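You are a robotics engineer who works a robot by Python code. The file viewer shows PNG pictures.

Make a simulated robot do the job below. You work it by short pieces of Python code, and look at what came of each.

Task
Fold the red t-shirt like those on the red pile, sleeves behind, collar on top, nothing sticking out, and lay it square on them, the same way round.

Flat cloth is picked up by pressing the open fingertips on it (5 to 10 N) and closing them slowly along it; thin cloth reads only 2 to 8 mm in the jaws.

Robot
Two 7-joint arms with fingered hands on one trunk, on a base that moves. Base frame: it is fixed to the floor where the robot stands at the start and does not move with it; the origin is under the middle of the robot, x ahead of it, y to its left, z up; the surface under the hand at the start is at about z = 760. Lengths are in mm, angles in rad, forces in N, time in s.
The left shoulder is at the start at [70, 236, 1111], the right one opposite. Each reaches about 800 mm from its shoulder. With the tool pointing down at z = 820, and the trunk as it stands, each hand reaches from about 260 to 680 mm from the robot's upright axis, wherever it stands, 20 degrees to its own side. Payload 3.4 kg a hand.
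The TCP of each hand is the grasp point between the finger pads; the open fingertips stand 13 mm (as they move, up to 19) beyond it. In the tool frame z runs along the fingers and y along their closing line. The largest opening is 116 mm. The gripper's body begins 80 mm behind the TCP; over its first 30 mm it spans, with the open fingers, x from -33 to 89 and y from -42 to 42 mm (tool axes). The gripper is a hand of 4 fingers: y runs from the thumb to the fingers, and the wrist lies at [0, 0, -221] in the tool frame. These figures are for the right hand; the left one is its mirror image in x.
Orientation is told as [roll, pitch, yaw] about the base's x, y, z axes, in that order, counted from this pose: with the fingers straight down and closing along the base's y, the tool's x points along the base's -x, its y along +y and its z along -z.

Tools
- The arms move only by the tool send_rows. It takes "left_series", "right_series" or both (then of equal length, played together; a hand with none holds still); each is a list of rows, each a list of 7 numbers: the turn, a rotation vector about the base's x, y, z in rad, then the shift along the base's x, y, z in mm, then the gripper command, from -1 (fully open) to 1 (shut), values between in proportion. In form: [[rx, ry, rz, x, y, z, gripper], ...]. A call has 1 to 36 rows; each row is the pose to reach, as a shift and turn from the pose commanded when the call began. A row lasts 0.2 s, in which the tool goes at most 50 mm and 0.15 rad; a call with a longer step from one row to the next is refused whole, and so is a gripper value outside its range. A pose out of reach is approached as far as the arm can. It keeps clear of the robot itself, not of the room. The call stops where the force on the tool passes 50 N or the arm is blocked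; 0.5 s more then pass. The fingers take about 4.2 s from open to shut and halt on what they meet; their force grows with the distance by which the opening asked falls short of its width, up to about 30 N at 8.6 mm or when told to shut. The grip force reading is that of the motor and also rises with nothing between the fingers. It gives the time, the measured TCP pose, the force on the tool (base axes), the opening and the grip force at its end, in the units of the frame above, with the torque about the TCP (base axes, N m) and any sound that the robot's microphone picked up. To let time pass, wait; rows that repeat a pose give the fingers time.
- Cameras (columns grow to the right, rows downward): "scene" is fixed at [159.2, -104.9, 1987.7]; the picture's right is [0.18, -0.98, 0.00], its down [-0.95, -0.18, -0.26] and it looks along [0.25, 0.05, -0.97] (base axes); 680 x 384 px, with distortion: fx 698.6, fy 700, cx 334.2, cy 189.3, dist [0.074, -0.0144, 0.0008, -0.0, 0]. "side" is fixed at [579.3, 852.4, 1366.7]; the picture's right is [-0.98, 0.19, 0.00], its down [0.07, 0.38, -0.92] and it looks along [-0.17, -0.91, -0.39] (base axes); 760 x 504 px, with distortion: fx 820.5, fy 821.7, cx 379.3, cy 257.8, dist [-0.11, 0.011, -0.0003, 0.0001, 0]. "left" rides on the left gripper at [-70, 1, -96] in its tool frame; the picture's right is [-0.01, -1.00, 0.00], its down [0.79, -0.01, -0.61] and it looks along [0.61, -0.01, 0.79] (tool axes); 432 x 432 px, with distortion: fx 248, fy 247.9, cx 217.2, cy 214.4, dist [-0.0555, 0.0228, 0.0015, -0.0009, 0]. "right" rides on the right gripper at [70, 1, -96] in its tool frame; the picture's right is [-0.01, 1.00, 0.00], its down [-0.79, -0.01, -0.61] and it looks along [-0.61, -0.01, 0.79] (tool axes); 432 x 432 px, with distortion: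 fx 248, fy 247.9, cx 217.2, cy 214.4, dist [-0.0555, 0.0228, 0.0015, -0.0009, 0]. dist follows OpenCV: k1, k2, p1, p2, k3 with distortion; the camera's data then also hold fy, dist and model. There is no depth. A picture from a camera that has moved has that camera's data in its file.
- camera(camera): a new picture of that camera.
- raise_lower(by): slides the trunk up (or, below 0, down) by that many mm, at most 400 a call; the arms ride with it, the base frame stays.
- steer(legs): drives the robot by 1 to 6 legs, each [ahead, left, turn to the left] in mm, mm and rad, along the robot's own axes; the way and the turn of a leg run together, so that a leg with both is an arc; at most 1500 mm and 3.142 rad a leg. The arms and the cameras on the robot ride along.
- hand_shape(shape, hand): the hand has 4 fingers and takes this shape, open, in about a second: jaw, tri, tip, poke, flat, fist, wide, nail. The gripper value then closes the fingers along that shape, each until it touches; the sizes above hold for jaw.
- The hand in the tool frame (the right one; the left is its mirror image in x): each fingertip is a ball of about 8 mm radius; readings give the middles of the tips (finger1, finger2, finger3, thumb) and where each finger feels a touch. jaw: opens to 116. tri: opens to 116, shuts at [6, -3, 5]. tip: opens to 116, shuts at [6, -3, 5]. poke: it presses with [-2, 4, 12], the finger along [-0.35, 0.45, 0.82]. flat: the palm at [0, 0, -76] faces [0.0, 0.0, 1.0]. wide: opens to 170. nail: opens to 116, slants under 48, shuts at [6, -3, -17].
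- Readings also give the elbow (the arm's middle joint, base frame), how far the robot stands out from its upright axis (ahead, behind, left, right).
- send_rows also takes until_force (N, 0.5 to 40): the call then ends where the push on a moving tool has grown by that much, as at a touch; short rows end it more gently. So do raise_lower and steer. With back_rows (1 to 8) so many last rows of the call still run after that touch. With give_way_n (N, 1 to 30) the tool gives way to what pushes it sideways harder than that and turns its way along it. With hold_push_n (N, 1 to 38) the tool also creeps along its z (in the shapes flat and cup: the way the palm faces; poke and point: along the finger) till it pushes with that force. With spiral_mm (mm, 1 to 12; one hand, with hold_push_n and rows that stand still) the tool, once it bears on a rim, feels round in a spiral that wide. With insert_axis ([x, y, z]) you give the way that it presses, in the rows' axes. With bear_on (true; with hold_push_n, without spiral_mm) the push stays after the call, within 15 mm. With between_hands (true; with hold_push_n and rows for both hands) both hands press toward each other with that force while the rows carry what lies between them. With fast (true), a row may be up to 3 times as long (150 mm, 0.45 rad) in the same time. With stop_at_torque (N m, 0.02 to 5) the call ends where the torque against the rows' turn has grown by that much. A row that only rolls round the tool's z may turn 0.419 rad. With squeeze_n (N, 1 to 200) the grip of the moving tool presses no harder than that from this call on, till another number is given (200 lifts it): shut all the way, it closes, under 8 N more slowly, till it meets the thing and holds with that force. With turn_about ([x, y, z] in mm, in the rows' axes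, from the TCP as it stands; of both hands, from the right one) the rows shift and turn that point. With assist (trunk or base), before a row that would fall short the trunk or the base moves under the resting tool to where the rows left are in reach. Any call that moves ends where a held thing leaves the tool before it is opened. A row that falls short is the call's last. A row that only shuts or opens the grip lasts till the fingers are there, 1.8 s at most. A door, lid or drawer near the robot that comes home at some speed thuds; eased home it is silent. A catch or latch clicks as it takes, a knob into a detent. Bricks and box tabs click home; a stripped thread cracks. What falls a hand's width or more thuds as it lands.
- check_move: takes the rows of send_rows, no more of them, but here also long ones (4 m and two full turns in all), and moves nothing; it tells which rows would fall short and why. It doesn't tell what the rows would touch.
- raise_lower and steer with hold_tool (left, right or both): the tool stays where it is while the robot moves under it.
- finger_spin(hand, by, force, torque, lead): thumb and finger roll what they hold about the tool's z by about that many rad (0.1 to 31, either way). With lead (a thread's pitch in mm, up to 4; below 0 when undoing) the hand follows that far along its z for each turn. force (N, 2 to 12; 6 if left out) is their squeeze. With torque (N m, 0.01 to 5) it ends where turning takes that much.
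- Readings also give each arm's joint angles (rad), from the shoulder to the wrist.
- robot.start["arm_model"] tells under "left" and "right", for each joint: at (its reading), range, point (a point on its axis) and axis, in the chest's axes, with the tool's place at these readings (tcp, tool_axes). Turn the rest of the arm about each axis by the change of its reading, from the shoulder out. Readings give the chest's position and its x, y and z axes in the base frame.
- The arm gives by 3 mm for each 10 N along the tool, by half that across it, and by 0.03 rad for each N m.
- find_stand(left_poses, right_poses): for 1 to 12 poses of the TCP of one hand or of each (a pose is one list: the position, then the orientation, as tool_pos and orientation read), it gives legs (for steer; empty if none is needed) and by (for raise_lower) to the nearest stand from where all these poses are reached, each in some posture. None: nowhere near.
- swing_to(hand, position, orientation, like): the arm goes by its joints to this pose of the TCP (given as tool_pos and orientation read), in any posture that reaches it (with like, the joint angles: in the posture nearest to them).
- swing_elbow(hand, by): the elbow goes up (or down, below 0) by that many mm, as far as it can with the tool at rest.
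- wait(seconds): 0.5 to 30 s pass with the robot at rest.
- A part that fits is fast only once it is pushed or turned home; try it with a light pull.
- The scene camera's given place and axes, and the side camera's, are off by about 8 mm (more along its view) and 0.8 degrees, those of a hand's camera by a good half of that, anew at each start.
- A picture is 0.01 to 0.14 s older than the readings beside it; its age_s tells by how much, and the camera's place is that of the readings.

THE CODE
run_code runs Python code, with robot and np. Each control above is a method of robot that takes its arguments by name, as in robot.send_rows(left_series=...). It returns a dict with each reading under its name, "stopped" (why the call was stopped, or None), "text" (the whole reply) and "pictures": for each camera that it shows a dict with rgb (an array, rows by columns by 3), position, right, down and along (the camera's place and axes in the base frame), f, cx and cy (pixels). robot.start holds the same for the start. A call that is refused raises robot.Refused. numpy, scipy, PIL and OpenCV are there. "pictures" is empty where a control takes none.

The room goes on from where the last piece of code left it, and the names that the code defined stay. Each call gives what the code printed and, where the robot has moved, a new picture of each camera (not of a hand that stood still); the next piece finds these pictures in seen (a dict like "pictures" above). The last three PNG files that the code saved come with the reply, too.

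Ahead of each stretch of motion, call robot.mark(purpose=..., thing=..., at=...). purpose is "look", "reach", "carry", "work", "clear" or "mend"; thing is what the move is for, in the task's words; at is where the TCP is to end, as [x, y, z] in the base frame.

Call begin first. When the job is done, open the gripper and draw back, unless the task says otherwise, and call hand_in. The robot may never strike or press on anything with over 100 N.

Request:
begin()

```text
The code runs in /workdir/runs/start0.
clock: 0.0
left_tool_pos: [560.8, 60.7, 1084.7]
left_orientation: [0.0, 0.0, 0.0]
left_contact_force: [0.0, 0.0, 0.0]
left_ft_torque: [0.0, 0.0, 0.0]
left_width: 115.9
left_grasp_force: 0.2
left_shape: jaw
left_fingertips: [[-18.9, 65.3, 4.9], [18.5, 66.7, 5.3], [19.3, -65.9, 5.3], [-19.0, -66.2, 4.4]]
left_joint angles: [2.131, 0.066, -1.991, 0.806, -0.922, 1.71, -0.906]
left_elbow: [309.0, 228.0, 1247.0]
right_tool_pos: [402.0, -300.8, 1029.2]
right_orientation: [0.0, 0.002, -0.002]
right_contact_force: [0.0, 0.0, 0.0]
right_ft_torque: [0.0, 0.0, 0.0]
right_width: 115.9
right_grasp_force: 0.0
right_shape: jaw
right_fingertips: [[19.4, 66.0, 5.1], [-18.9, 65.8, 5.6], [-18.6, -65.4, 5.0], [18.6, -66.0, 4.8]]
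right_joint angles: [2.484, 1.185, -2.15, 1.99, -1.173, 1.703, 2.307]
right_elbow: [159.0, -480.0, 1201.0]
trunk travel left (down, up): [-618.0, 322.0]
robot x, y, heading: [-1.6, -0.6, -0.002]
stands out: [660.0, 260.0, 300.0, 550.0]
chest position: [3.1, -1.3, 1111.2]
chest axes: [[1.0, 0.0, -0.0028], [0.0, 1.0, 0.0012], [0.0028, -0.0012, 1.0]]
at 0 s; pictures: scene, right, left, side
```

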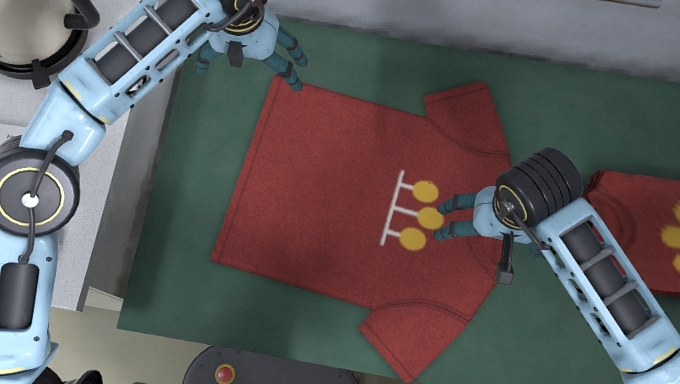

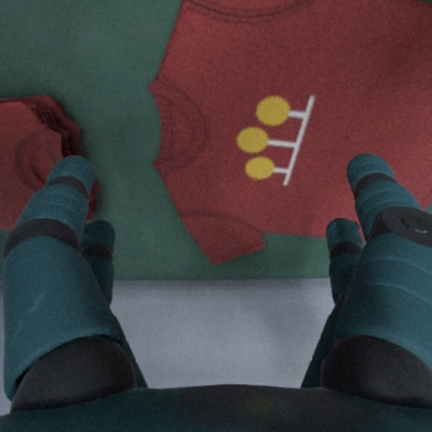

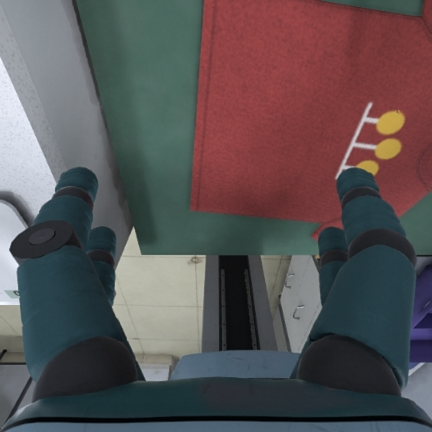

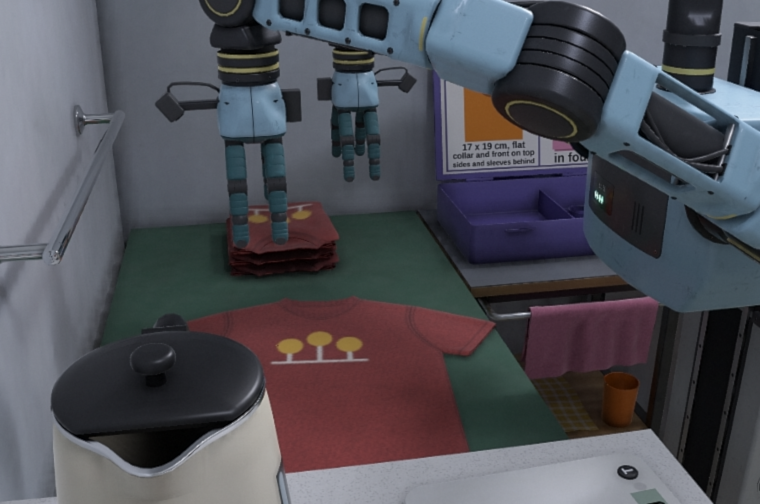

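```python
import cv2, numpy as np
from PIL import Image
S=robot.start
print(S.keys())
for k,p in S['pictures'].items():
    print(k,{a:(b if a!='rgb' else b.shape) for a,b in p.items()})
def up(img,box,f,name):
    x0,y0,x1,y1=box
    Image.fromarray(img[y0:y1,x0:x1]).resize(((x1-x0)*f,(y1-y0)*f),Image.BICUBIC).save(name)
up(S['pictures']['side']['rgb'],(400,40,680,300),4,'a.png')
up(S['pictures']['side']['rgb'],(150,170,520,400),3,'b.png')
up(S['pictures']['scene']['rgb'],(0,0,680,384),2,'c.png')
print(S['arm_model'])
```

```text
dict_keys(['stopped', 'text', 'clock', 'left_tool_pos', 'left_orientation', 'left_contact_force', 'left_ft_torque', 'left_width', 'left_grasp_force', 'left_shape', 'left_fingertips', 'left_joint angles', 'left_elbow', 'right_tool_pos', 'right_orientation', 'right_contact_force', 'right_ft_torque', 'right_width', 'right_grasp_force', 'right_shape', 'right_fingertips', 'right_joint angles', 'right_elbow', 'trunk travel left (down, up)', 'robot x, y, heading', 'stands out', 'chest position', 'chest axes', 'pictures', 'arm_model'])
scene {'position': array([ 159.2, -104.9, 1987.7]), 'right': array([ 0.1834, -0.983 ,  0.    ]), 'down': array([-0.9499, -0.1772, -0.2573]), 'along': array([ 0.2529,  0.0472, -0.9663]), 'f': 698.6, 'cx': 334.2, 'cy': 189.3, 'fy': 700.0, 'dist': array([ 0.074 , -0.0144,  0.0008, -0.    ,  0.    ]), 'model': 'radial', 'age_s': 0.11, 'rgb': (384, 680, 3)}
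right {'position': array([ 332.2, -300.3, 1125.8]), 'right': array([ 1.040e-02,  9.999e-01, -8.000e-04]), 'down': array([ 0.7945, -0.0078,  0.6071]), 'along': array([ 0.6071, -0.007 , -0.7945]), 'f': 248.0, 'cx': 217.2, 'cy': 214.4, 'fy': 247.9, 'dist': array([-0.0555,  0.0228,  0.0015, -0.0009,  0.    ]), 'model': 'radial', 'age_s': 0.039, 'rgb': (432, 432, 3)}
left {'position': array([ 630.3,   61.5, 1181.1]), 'right': array([ 8.4e-03, -1.0e+00,  6.0e-04]), 'down': array([-0.7954, -0.0064,  0.6061]), 'along': array([-0.6061, -0.0056, -0.7954]), 'f': 248.0, 'cx': 217.2, 'cy': 214.4, 'fy': 247.9, 'dist': array([-0.0555,  0.0228,  0.0015, -0.0009,  0.    ]), 'model': 'radial', 'age_s': 0.026, 'rgb': (432, 432, 3)}
side {'position': array([ 579.3,  852.4, 1366.7]), 'right': array([-0.9825,  0.1865,  0.    ]), 'down': array([ 0.0718,  0.3785, -0.9228]), 'along': array([-0.1721, -0.9066, -0.3853]), 'f': 820.5, 'cx': 379.3, 'cy': 257.8, 'fy': 821.7, 'dist': array([-1.1e-01,  1.1e-02, -3.0e-04,  1.0e-04,  0.0e+00]), 'model': 'radial', 'age_s': 0.059, 'rgb': (504, 760, 3)}
{'left': {'at': [2.13157, 0.06685, -1.99072, 0.80599, -0.92084, 1.7106, -0.90565], 'range': [[-1.15192, 2.96706], [-0.40143, 2.56563], [-2.56563, 2.56563], [0.03491, 2.51327], [-2.86234, 2.86234], [-2.00713, 2.00713], [-3.00197, 3.00197]], 'point': [[66.9, 170.5, 0.1], [66.9, 237.4, 0.0], [136.1, 242.9, 43.7], [305.3, 229.7, 136.8], [393.0, 189.9, 168.1], [553.7, 63.8, 197.9], [553.9, 63.7, 142.9]], 'axis': [[0.0, -1.0, 0.0012], [-0.5341, 0.001, 0.8454], [-0.8435, -0.0675, -0.5329], [0.4647, 0.4058, -0.787], [-0.7784, 0.6109, -0.1446], [0.6173, 0.7868, 0.0013], [-0.005, 0.0023, 1.0]], 'slides': [False, False, False, False, False, False, False], 'tcp': [554.8, 63.3, -23.5], 'tool_axes': [[-1.0, 0.0, -0.005], [0.0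, 1.0, -0.0023], [0.005, -0.0023, -1.0]]}, 'right': {'at': [2.48395, 1.1849, -2.15077, 1.99002, -1.17356, 1.70362, 2.30645], 'range': [[-1.15192, 2.96706], [-0.40143, 2.56563], [-2.56563, 2.56563], [0.03491, 2.51327], [-2.86234, 2.86234], [-2.00713, 2.00713], [-3.00197, 3.00197]], 'point': [[66.9, -167.9, 0.5], [66.9, -234.8, 0.6], [85.7, -310.8, 25.1], [155.6, -479.0, 90.5], [243.5, -435.1, 114.7], [395.2, -297.8, 142.4], [395.4, -298.0, 87.4]], 'axis': [[0.0, -1.0, 0.0012], [0.7931, -0.0007, -0.609], [0.2292, -0.9261, 0.2996], [-0.3541, 0.2073, 0.9119], [0.7349, 0.6648, 0.1342], [-0.6704, 0.742, -0.0049], [0.0047, -0.0024, -1.0]], 'slides': [False, False, False, False, False, False, False], 'tcp': [396.2, -298.4, -79.0], 'tool_axes': [[-1.0, 0.001, -0.0047], [0.001, 1.0, -0.0024], [0.0047, -0.0024, -1.0]]}}
at 0 s; pictures: a.png, b.png, c.png
```

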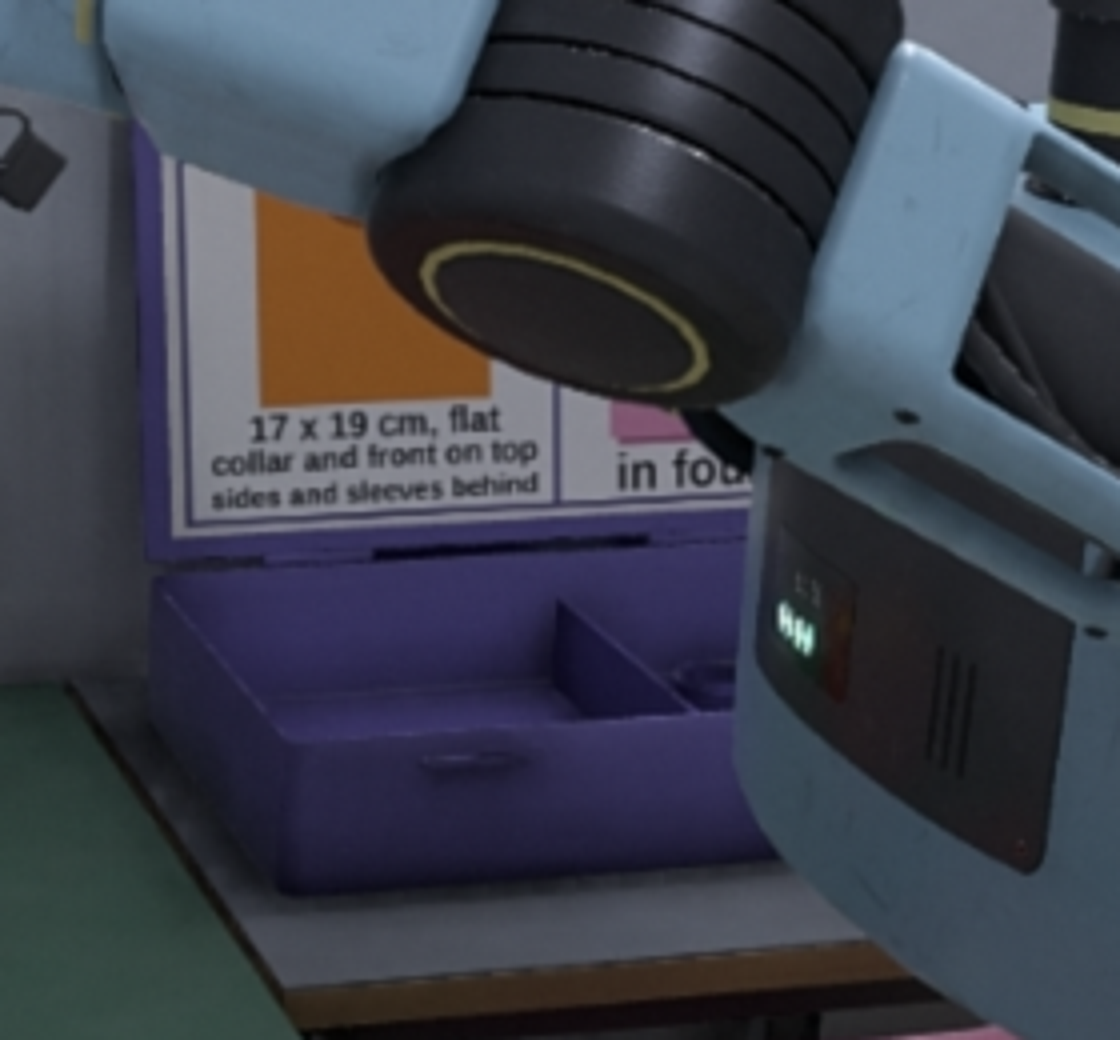

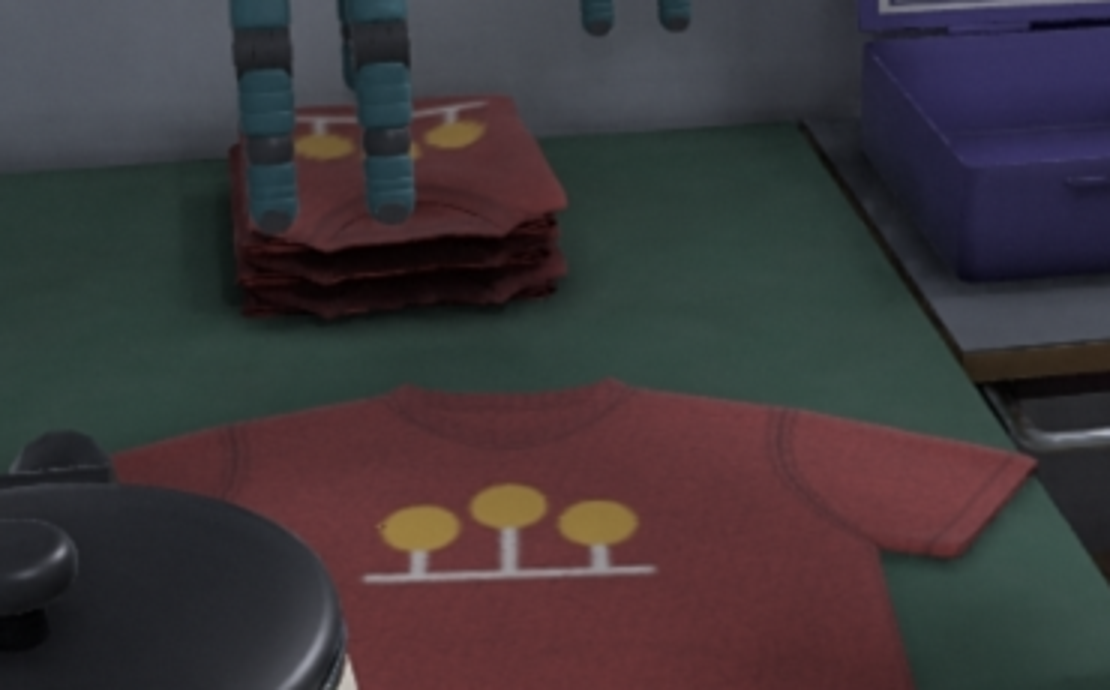

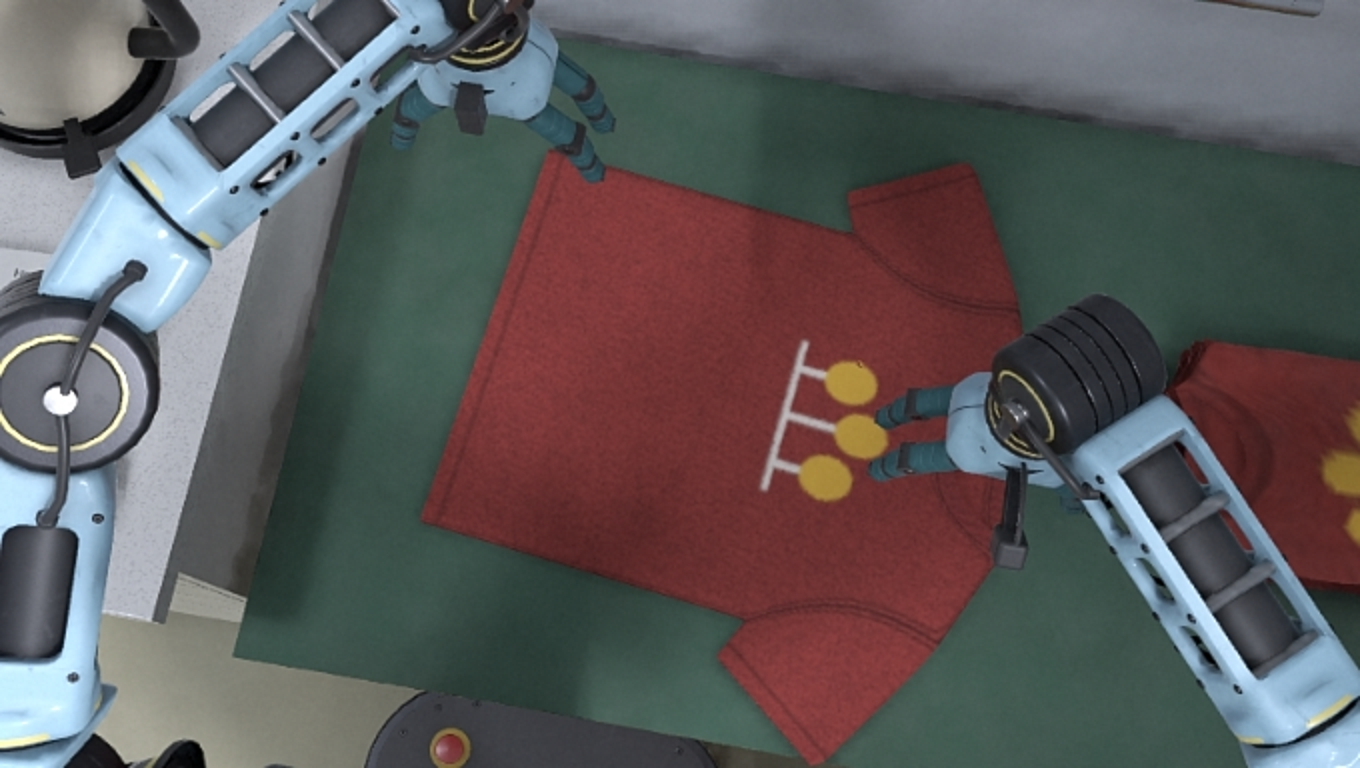

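```python
def KD(p):
    K=np.array([[p['f'],0,p['cx']],[0,p['fy'],p['cy']],[0,0,1.]])
    return K,np.array(p['dist'],float)
def Rm(p): return np.array([p['right'],p['down'],p['along']],float)
def ray(p,u,v):
    K,D=KD(p)
    q=cv2.undistortPoints(np.array([[[u,v]]],float),K,D)[0,0]
    d=Rm(p).T@np.array([q[0],q[1],1.]); return d/np.linalg.norm(d)
def onz(p,u,v,z=760):
    d=ray(p,u,v); o=np.array(p['position'],float); return o+d*(z-o[2])/d[2]
def proj(p,P):
    P=np.atleast_2d(np.array(P,float)); c=(P-np.array(p['position']))@Rm(p).T
    x=c[:,0]/c[:,2]; y=c[:,1]/c[:,2]; k1,k2,p1,p2,k3=p['dist']; r=x*x+y*y
    f=1+k1*r+k2*r*r+k3*r**3
    xd=x*f+2*p1*x*y+p2*(r+2*x*x); yd=y*f+p1*(r+2*y*y)+2*p2*x*y
    uv=np.stack([p['f']*xd+p['cx'],p['fy']*yd+p['cy']],1)
    uv[(c[:,2]<=0)|(r>2.5)]=-1e4
    return uv
def tri(obs):
    A=np.zeros((3,3));b=np.zeros(3)
    for p,u,v in obs:
        d=ray(p,u,v);M=np.eye(3)-np.outer(d,d);A+=M;b+=M@np.array(p['position'])
    X=np.linalg.solve(A,b)
    return X,[np.round(proj(p,X)[0]-[u,v],1) for p,u,v in obs]
def top(p,name=None,z=760,xr=(150,850),yr=(-800,350),s=1.2,grid=50,gain=1.3):
    H=int((xr[1]-xr[0])*s);W=int((yr[1]-yr[0])*s)
    xs=xr[1]-np.arange(H)/s; ys=yr[1]-np.arange(W)/s
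    X,Y=np.meshgrid(xs,ys,indexing='ij')
    uv=proj(p,np.stack([X.ravel(),Y.ravel(),np.full(X.size,z)],1)).astype(np.float32)
    im=cv2.remap(p['rgb'],uv[:,0].reshape(H,W),uv[:,1].reshape(H,W),cv2.INTER_CUBIC)
    im=np.clip(im*gain,0,255).astype(np.uint8)
    if grid:
        ov=im.copy()
        for x in range(int(np.ceil(xr[0]/grid))*grid,xr[1]+1,grid):
            r=int((xr[1]-x)*s); cv2.line(ov,(0,r),(W,r),(255,255,255),1); cv2.putText(im,str(x),(2,r-2),0,0.4,(255,255,0),1);cv2.putText(ov,str(x),(2,r-2),0,0.4,(255,255,0),1)
        for y in range(int(np.ceil(yr[0]/grid))*grid,yr[1]+1,grid):
            c=int((yr[1]-y)*s); cv2.line(ov,(c,0),(c,H),(255,255,255),1); cv2.putText(im,str(y),(c+2,12),0,0.4,(255,255,0),1);cv2.putText(ov,str(y),(c+2,12),0,0.4,(255,255,0),1)
        im=cv2.addWeighted(im,0.75,ov,0.25,0)
    if name: Image.fromarray(im).save(name)
    return im
P0=S['pictures']
top(P0['scene'],'a.png');top(P0['right'],'b.png');top(P0['side'],'c.png',yr=(-950,200))
for n,(u,v) in dict(hemN=(421,520),hemF=(550,152),pitF=(852,233),slF1=(848,192),slF2=(971,164),shF=(1019,308),pitN=(745,619),slN1=(719,657),slN2=(818,766),shN=(938,645),colN=(995,565),bar1=(765,491),bar2=(805,340),c1=(851,382),c2=(861,436),c3=(825,477),tabNL=(234,657)).items():
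    print(n,onz(P0['scene'],u/2-.25,v/2-.25).round(0))
```

```text
hemN [314. 147. 760.]
hemF [678. 107. 760.]
pitF [ 650. -187.  760.]
slF1 [ 690. -177.  760.]
slF2 [ 739. -287.  760.]
shF [ 606. -348.  760.]
pitN [ 281. -149.  760.]
slN1 [ 246. -133.  760.]
slN2 [ 173. -230.  760.]
shN [ 291. -316.  760.]
colN [ 368. -356.  760.]
bar1 [ 395. -148.  760.]
bar2 [ 540. -161.  760.]
c1 [ 508. -208.  760.]
c2 [ 460. -224.  760.]
c3 [ 417. -198.  760.]
tabNL [171. 276. 760.]
at 0 s; pictures: a.png, b.png, c.png
```

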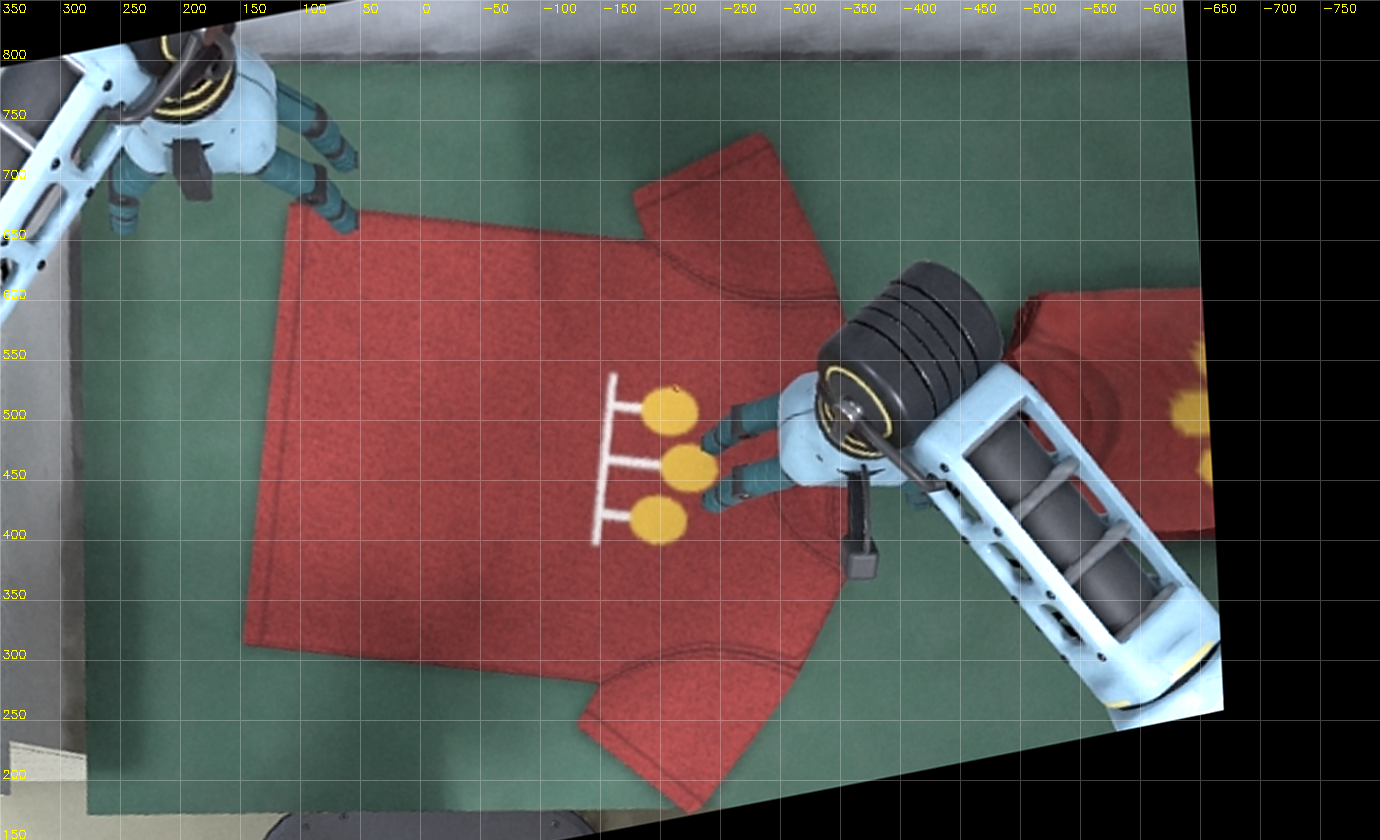

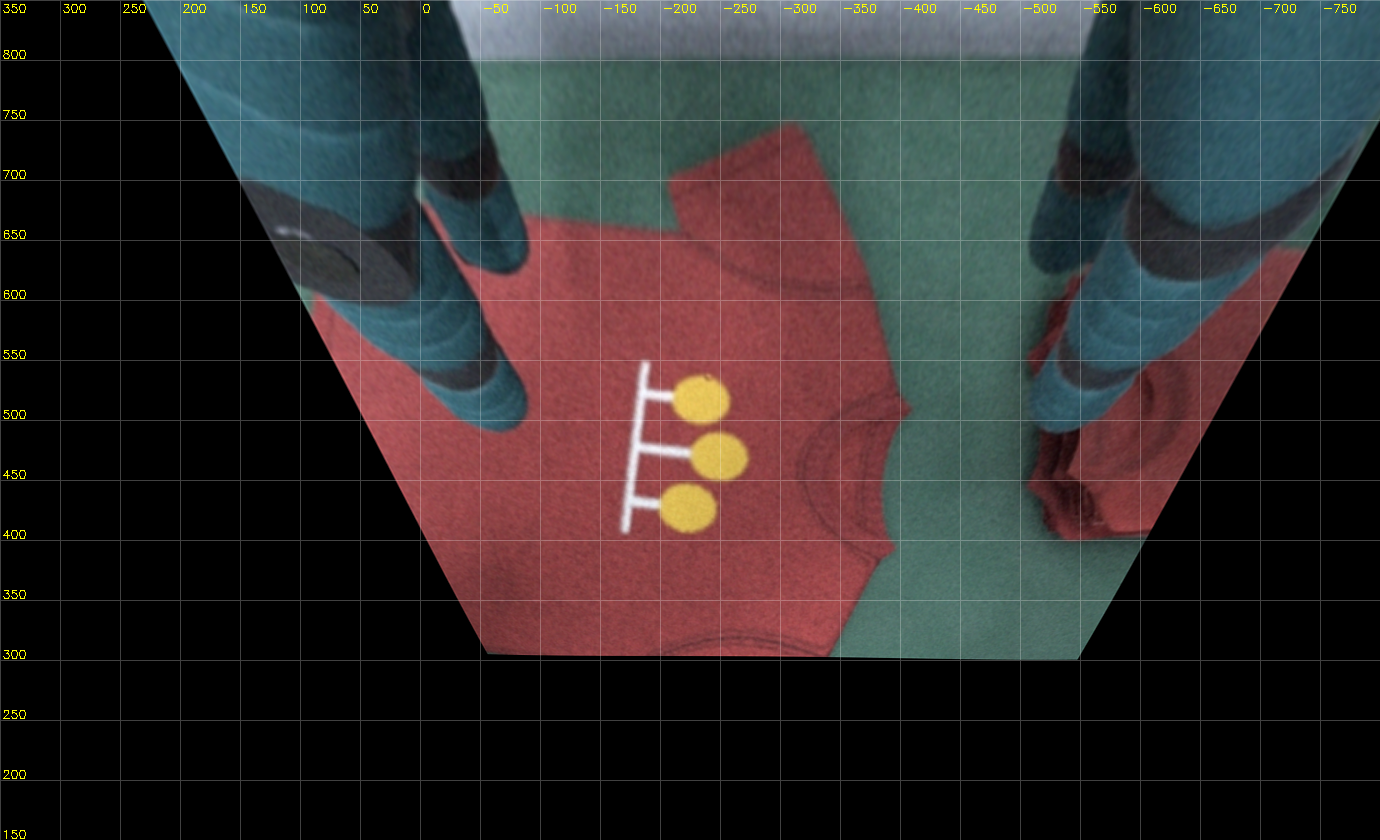

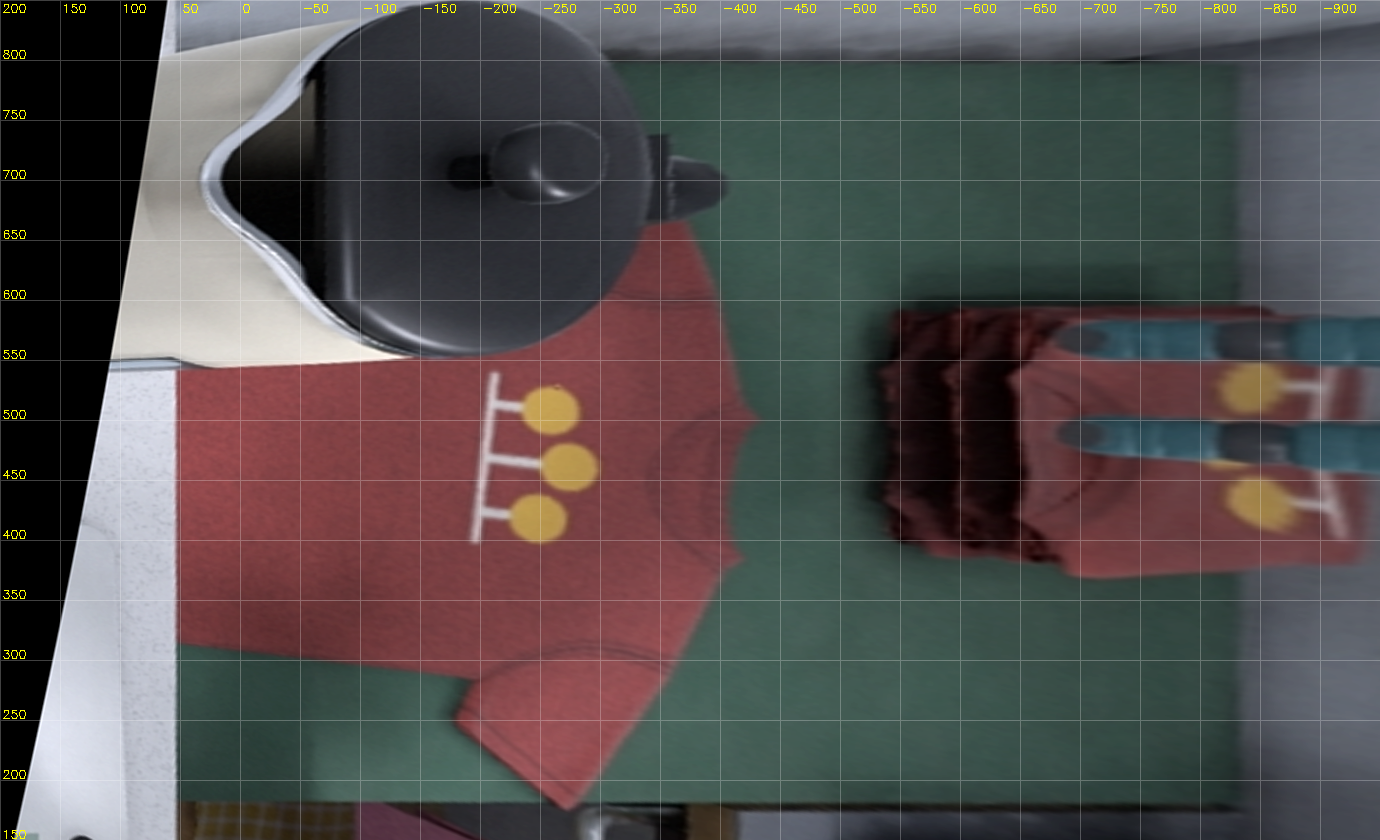

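```python
import time
def blobs(img):
    h=cv2.cvtColor(img,cv2.COLOR_RGB2HSV)
    m=((h[...,0]>14)&(h[...,0]<35)&(h[...,1]>110)&(h[...,2]>70)).astype(np.uint8)
    n,l,st,c=cv2.connectedComponentsWithStats(m)
    return [(np.round(c[i],1).tolist(),int(st[i,4])) for i in range(1,n) if st[i,4]>40]
for k in P0: print(k,blobs(P0[k]['rgb']))
def upg(img,box,f,name,step=20,gain=1.3,pts=None):
    x0,y0,x1,y1=box
    im=cv2.resize(img[y0:y1,x0:x1],None,fx=f,fy=f,interpolation=cv2.INTER_CUBIC)
    im=np.clip(im*gain,0,255).astype(np.uint8)
    if pts is not None:
        for u,v in pts: cv2.drawMarker(im,(int((u-x0+.5)*f),int((v-y0+.5)*f)),(0,255,255),0,9,1)
    Image.fromarray(im).save(name)
def tips(r,h):
    from scipy.spatial.transform import Rotation as Ro
    R=Ro.from_euler('xyz',r[h+'_orientation']).as_matrix()@np.diag([-1,1,-1])
    return np.array(r[h+'_tool_pos'])+np.array(r[h+'_fingertips'])@R.T
T=np.vstack([tips(S,'left'),tips(S,'right')]);print(T)
upg(P0['left']['rgb'],(0,0,432,432),3,'a.png',pts=proj(P0['left'],T[:4]))
upg(P0['right']['rgb'],(0,0,432,432),3,'b.png',pts=proj(P0['right'],T[4:]))
upg(P0['side']['rgb'],(100,130,540,380),3,'c.png',pts=proj(P0['side'],T))
print(proj(P0['scene'],T)*2)
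```

```text
scene [([425.1, 191.1], 428), ([677.5, 211.9], 55), ([429.9, 218.0], 445), ([671.4, 236.1], 330), ([412.2, 238.6], 460), ([677.0, 262.4], 74), ([227.5, 374.9], 74)]
right [([272.6, 110.4], 774), ([252.2, 139.4], 630), ([259.3, 167.5], 507)]
left [([390.1, 122.2], 490), ([387.7, 148.5], 404), ([368.9, 166.2], 187)]
side [([300.9, 214.5], 105), ([257.6, 218.3], 96), ([319.1, 338.3], 268), ([348.8, 343.7], 284), ([289.8, 345.7], 287)]
[[ 579.7         126.         1079.8       ]
 [ 542.3         127.4        1079.4       ]
 [ 541.5          -5.2        1079.4       ]
 [ 579.8          -5.5        1080.3       ]
 [ 382.72187754 -234.7613117  1024.13881017]
 [ 421.02032434 -235.0379091  1023.56221123]
 [ 420.45912571 -366.2370491  1024.16281002]
 [ 383.25847451 -366.7626489  1024.43720958]]
[[ 456.93081211   86.33807673]
 [ 443.41976472  134.30291497]
 [ 628.53862867  167.96254629]
 [ 639.23780342  117.7582608 ]
 [ 909.08568528  462.45332065]
 [ 916.87309604  410.37564127]
 [1103.95954232  444.65514422]
 [1099.29813697  496.47525947]]
at 0 s; pictures: a.png, b.png, c.png
```

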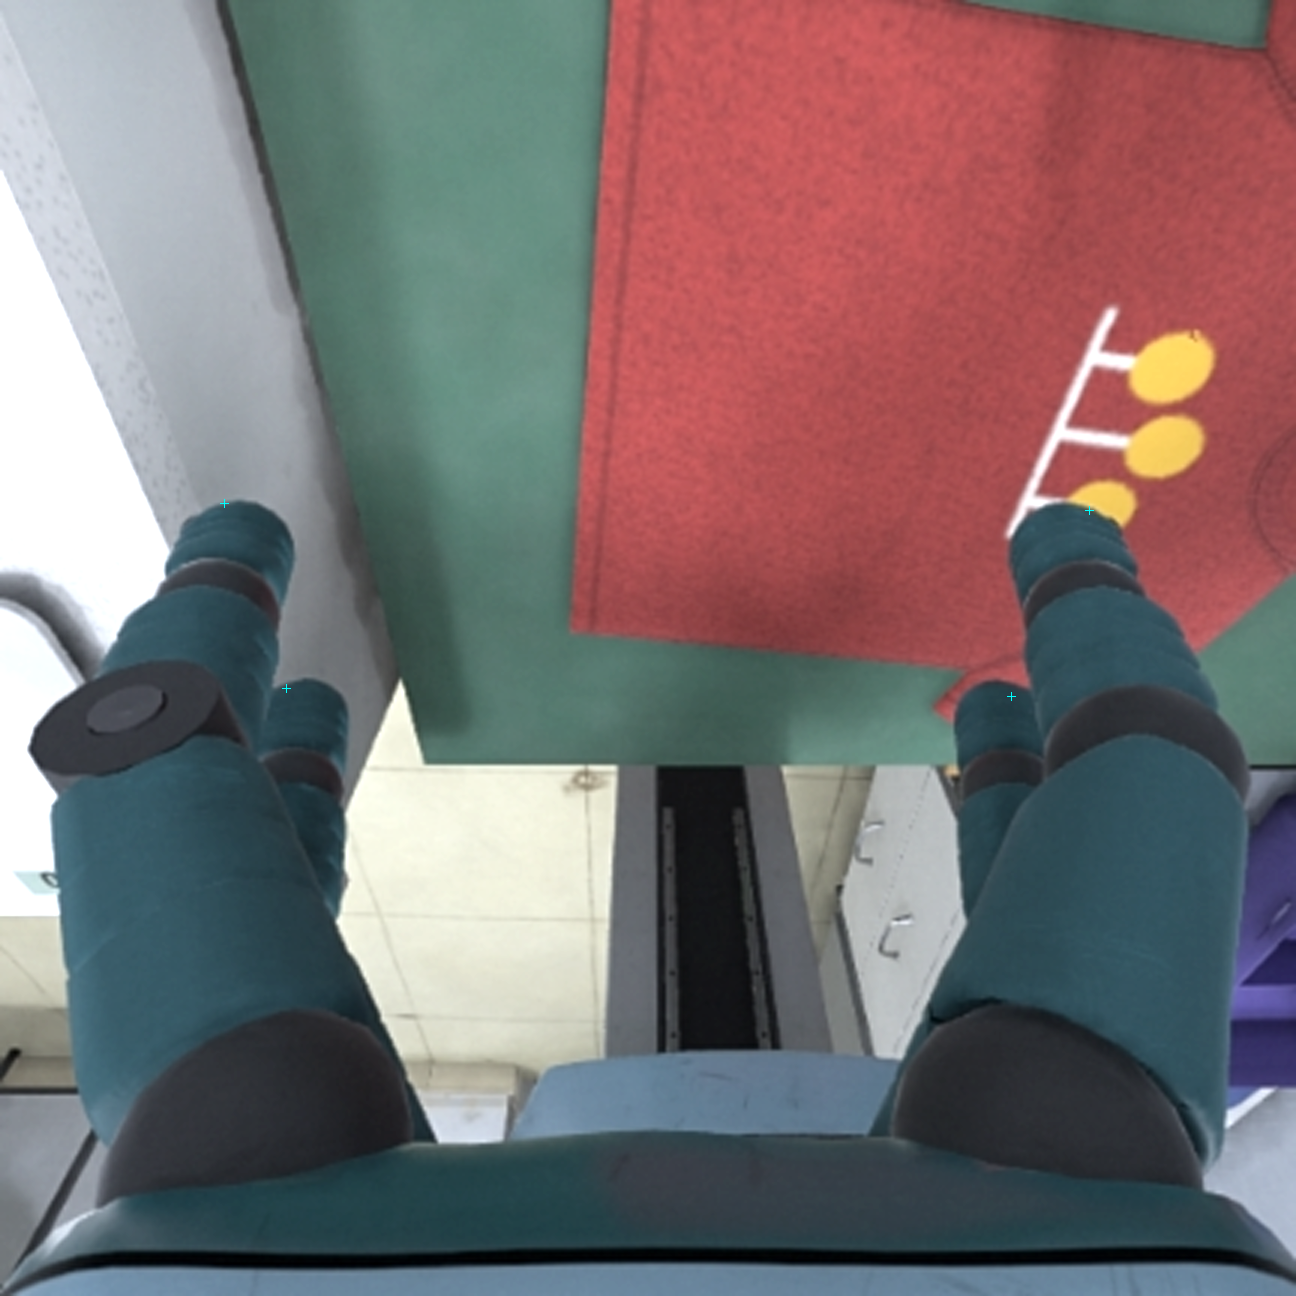

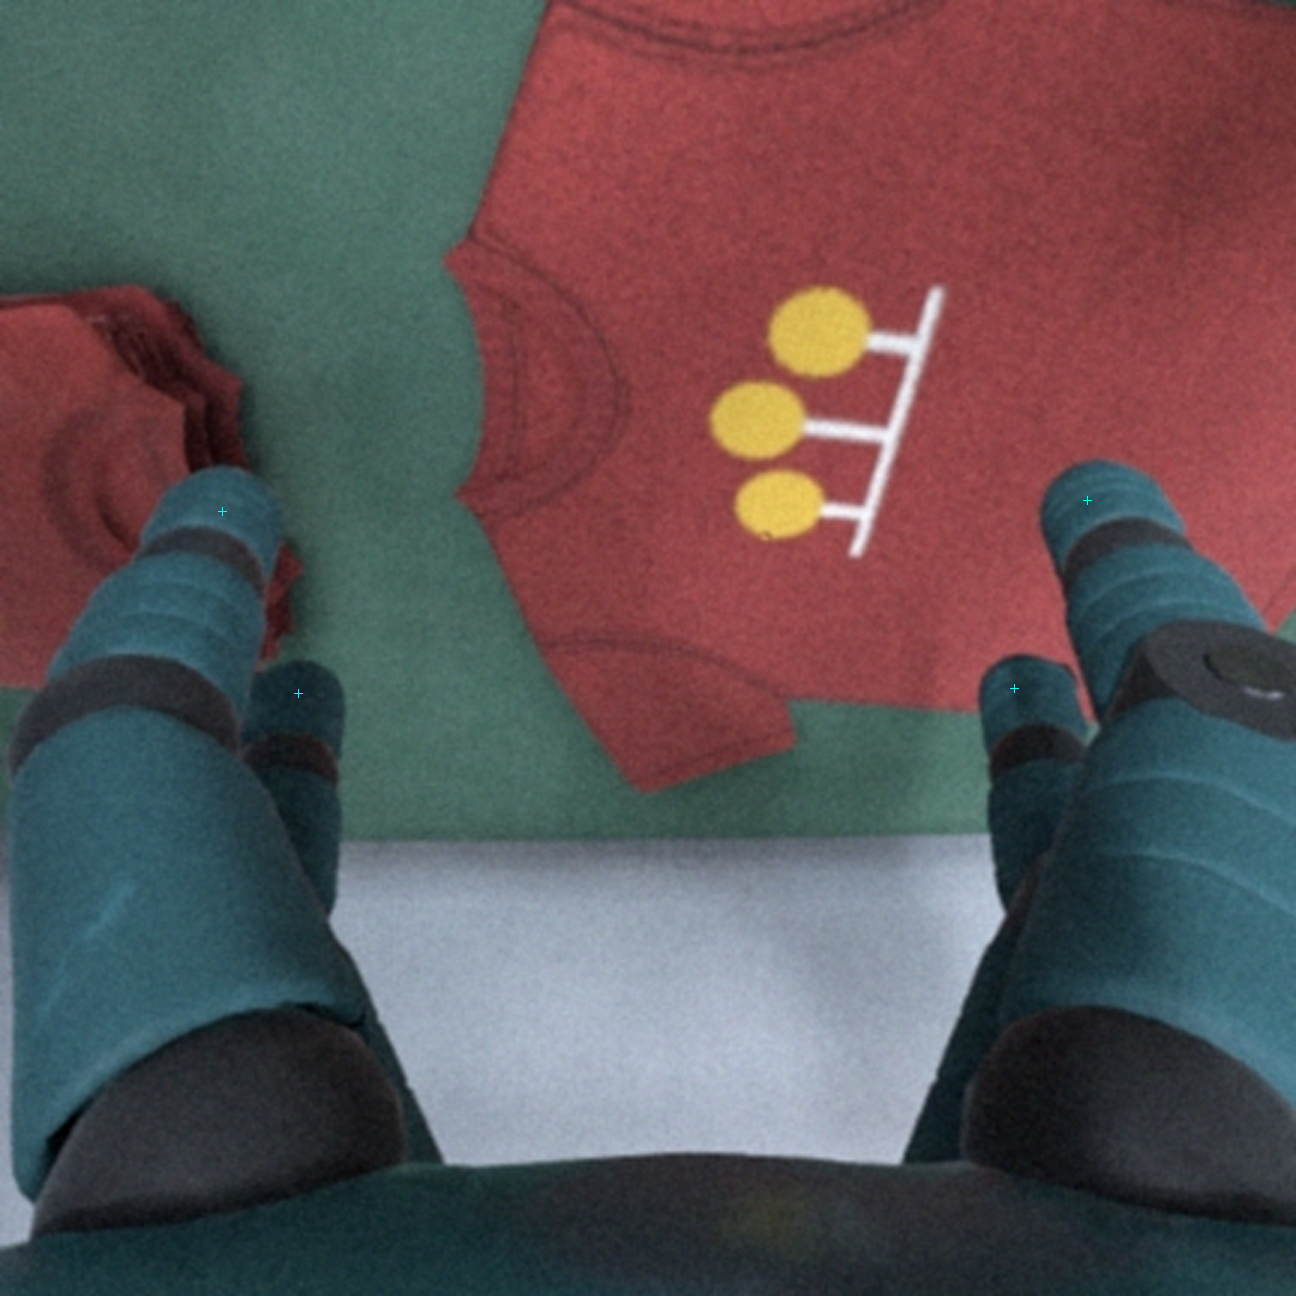

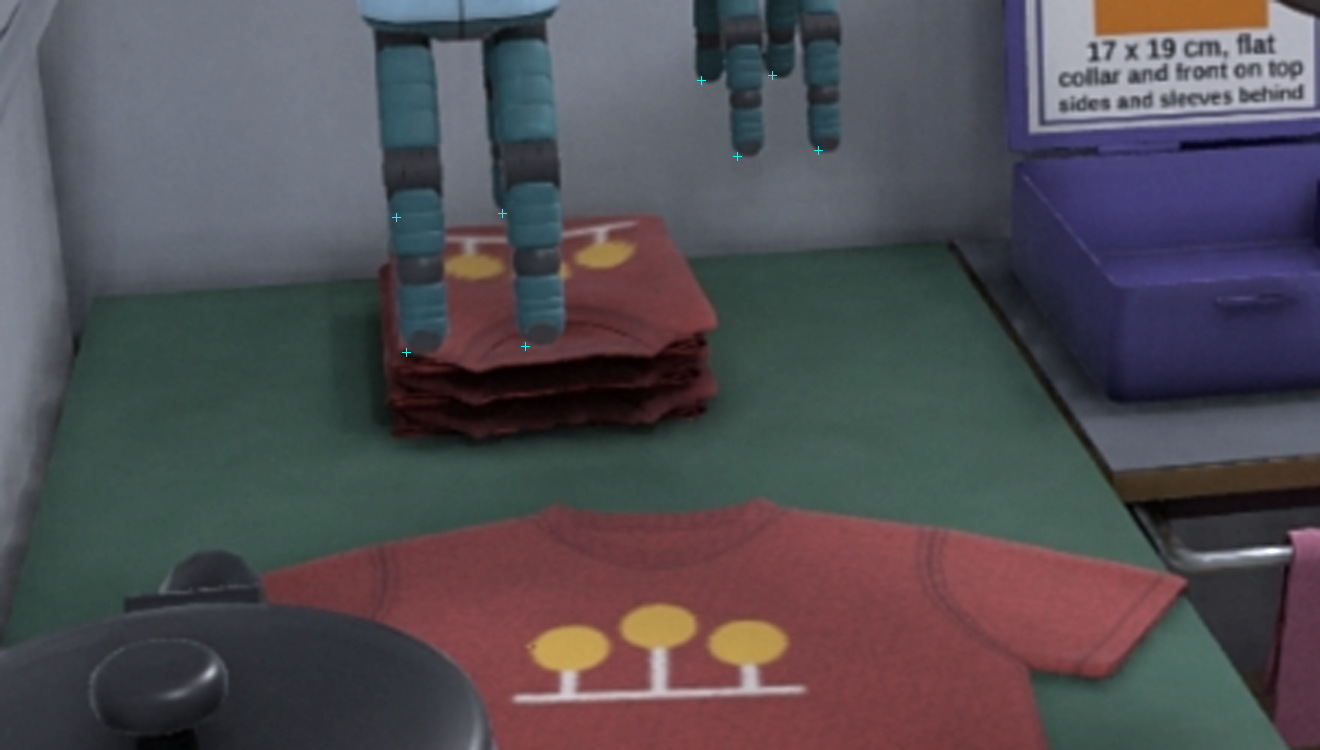

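```python
from scipy.spatial.transform import Rotation as Ro
from scipy.optimize import least_squares
t_start=time.time()
sc=lambda u,v:(u/2-.25,v/2-.25)
h3=lambda u,v:(u/3-.33,v/3-.33)
sd=lambda u,v:(100+u/3-.33,130+v/3-.33)
obs={
'c1':dict(scene=(425.1,191.1),right=(259.3,167.5),left=(390.1,122.2),side=(289.8,345.7)),
'c2':dict(scene=(429.9,218.0),right=(252.2,139.4),left=(387.7,148.5),side=(319.1,338.3)),
'c3':dict(scene=(412.2,238.6),right=(272.6,110.4),side=(348.8,343.7)),
'barF':dict(scene=sc(805,340),right=h3(855,555),left=h3(1114,308),side=sd(514,699)),
'barN':dict(scene=sc(765,491),right=h3(938,287),side=sd(806,689)),
'hemN':dict(scene=sc(421,520),left=h3(571,632)),
'hemF':dict(scene=sc(550,152)),
'pitF':dict(scene=sc(852,233),right=h3(789,699),left=h3(1266,48)),
'slF1':dict(scene=sc(848,192),right=h3(795,745)),
'slF2':dict(scene=sc(971,164),right=h3(645,794)),
'pitN':dict(scene=sc(745,619),left=h3(966,668),side=sd(1029,669)),
'slN1':dict(scene=sc(719,657),left=h3(933,708),side=sd(1104,677)),
'slN2':dict(scene=sc(818,766),side=sd(1187,581)),
'shN':dict(scene=sc(938,645),side=sd(937,528)),
'shF':dict(scene=sc(1019,308),side=sd(385,544),right=h3(540,650)),
'colN':dict(right=h3(443,261),side=sd(762,497)),
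'colF':dict(right=h3(455,495),side=sd(556,505)),
'tab':dict(scene=sc(234,657),left=h3(425,764)),
}
known=[('side',T[0],sd(424,336)),('side',T[1],sd(541,329)),('side',T[4],sd(824,140)),('side',T[5],sd(746,144)),('side',T[6],sd(709,70)),('side',T[7],sd(780,66)),
('scene',T[2],sc(594,172)),('scene',T[3],sc(604,122)),('scene',T[1],sc(403,138)),('scene',T[4],sc(880,468)),('scene',T[5],sc(886,416))]
names=list(obs);cams=['scene','side','left','right']
def adj(p,d):
    q=dict(p);R=Ro.from_rotvec(d[:3]).as_matrix()
    for k in('right','down','along'):q[k]=R@np.array(p[k])
    q['position']=np.array(p['position'])+d[3:];return q
def res(x):
    C={c:adj(P0[c],x[6*i:6*i+6]) for i,c in enumerate(cams)};z=x[24];r=[(z-760)/5]
    for i,c in enumerate(cams):
        s=1 if i<2 else .55
        r+=list(x[6*i:6*i+3]/(0.012*s))+list(x[6*i+3:6*i+6]/(8*s))
    for j,n in enumerate(names):
        X=[x[25+2*j],x[26+2*j],z+2]
        for c,uv in obs[n].items(): r+=list((proj(C[c],X)[0]-uv)/0.6)
    for c,X,uv in known: r+=list((proj(C[c],X)[0]-uv)/1.5)
    return np.array(r)
x0=np.zeros(25+2*len(names));x0[24]=760
for j,n in enumerate(names):
    c=list(obs[n])[0];x0[25+2*j:27+2*j]=onz(P0[c],*obs[n][c])[:2]
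sol=least_squares(res,x0);x=sol.x
print(sol.cost,x[24]);print(np.round(x[:24].reshape(4,6),3));print(np.round(res(x)[25:],1))
DC={c:x[6*i:6*i+6] for i,c in enumerate(cams)}
PT={n:x[25+2*j:27+2*j] for j,n in enumerate(names)}
for n in PT:print(n,PT[n].round(1))
C0={c:adj(P0[c],DC[c]) for c in cams}
# hand-camera corrections in camera axes
DH={c:(Rm(P0[c])@DC[c][:3],Rm(P0[c])@DC[c][3:]) for c in('left','right')}
def cal(p,c):
    if c in DH:
        R=Rm(p);return adj(p,np.r_[R.T@DH[c][0],R.T@DH[c][1]])
    return adj(p,DC[c])
top(C0['scene'],'a.png',z=812,xr=(350,700),yr=(-850,-400),s=2.4,gain=1.8)
top(C0['side'],'b.png',z=812,xr=(350,700),yr=(-850,-400),s=2.4,gain=1.8)
top(C0['right'],'c.png',z=812,xr=(350,700),yr=(-850,-400),s=2.4,gain=1.8)
print(tri([(C0['side'],*sd(655,356)),(C0['right'],*h3(183,404))]))
```

```text
32.081384137570616 761.9764197188949
[[-1.4000e-02 -3.0000e-03 -1.2000e-02  9.4620e+00 -5.4960e+00 -1.4668e+01]
 [ 1.0000e-03  1.0000e-03  3.0000e-03  3.7490e+00  1.7727e+01  2.0200e+00]
 [ 1.0000e-03  2.0000e-03 -1.0000e-03  5.7290e+00  5.1000e-01  3.5330e+00]
 [ 3.0000e-03  1.0000e-03 -2.0000e-03 -2.5200e-01 -2.0800e-01 -8.2000e-02]]
[ 0.5  0.1  0.6  0.6  0.5  0.1  0.6  0.4  0.5 -0.3  0.1  0.5  0.1  0.1
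  0.8  0.6  0.5 -0.2 -0.1  0.2  0.5  0.8  0.7  0.5  0.7 -0.   0.  -0.9
  0.4  0.  -0.8 -0.7 -0.8 -0.8 -0.2  0.4  0.2  0.7 -0.3 -1.  -0.   0.
  0.4  0.   0.1  1.2 -0.3  0.4  0.8 -0.2  0.8 -0.3 -1.2 -0.5 -1.5 -0.5
 -0.4 -0.1  0.1  1.4 -0.8 -0.2  0.2  0.3  0.2 -1.1  0.4  0.4 -0.6  0.3
 -0.5 -0.8  0.1 -0.9  0.9 -0.6 -0.8  1.5 -2.7 -0.5 -0.3 -1.9 -0.  -0.3
 -0.4  0.2  0.4  1.1  1.1 -1.1  0.3 -0.3 -0.4  0.8 -0.4 -0.6 -0.4 -0.1
  0.4  0.2  0.   0.5  0.2  0.4  0.   0.3 -0.4 -0.2 -0.2 -0.6  0.1 -0.
 -0.1  0.2  0.4 -0.1]
c1 [ 514.3 -233.5]
c2 [ 467.4 -248.7]
c3 [ 425.1 -223. ]
barF [ 546.  -187.6]
barN [ 404.5 -171.6]
hemN [326.2 117.6]
hemF [685.1  74.7]
pitF [ 655.7 -214.8]
slF1 [ 695.3 -205.8]
slF2 [ 742.9 -312.4]
pitN [ 291.7 -172.2]
slN1 [ 256.4 -156. ]
slN2 [ 183.6 -250.5]
shN [ 300.1 -337.5]
shF [ 608.6 -372.6]
colN [ 391.7 -393.4]
colF [ 507.3 -406.9]
tab [188.1 245.6]
(array([ 438.3460095 , -505.82548679,  809.72084125]), [array([0.2, 0.1]), array([-0.1,  0.3])])
at 0 s; pictures: a.png, b.png, c.png
```

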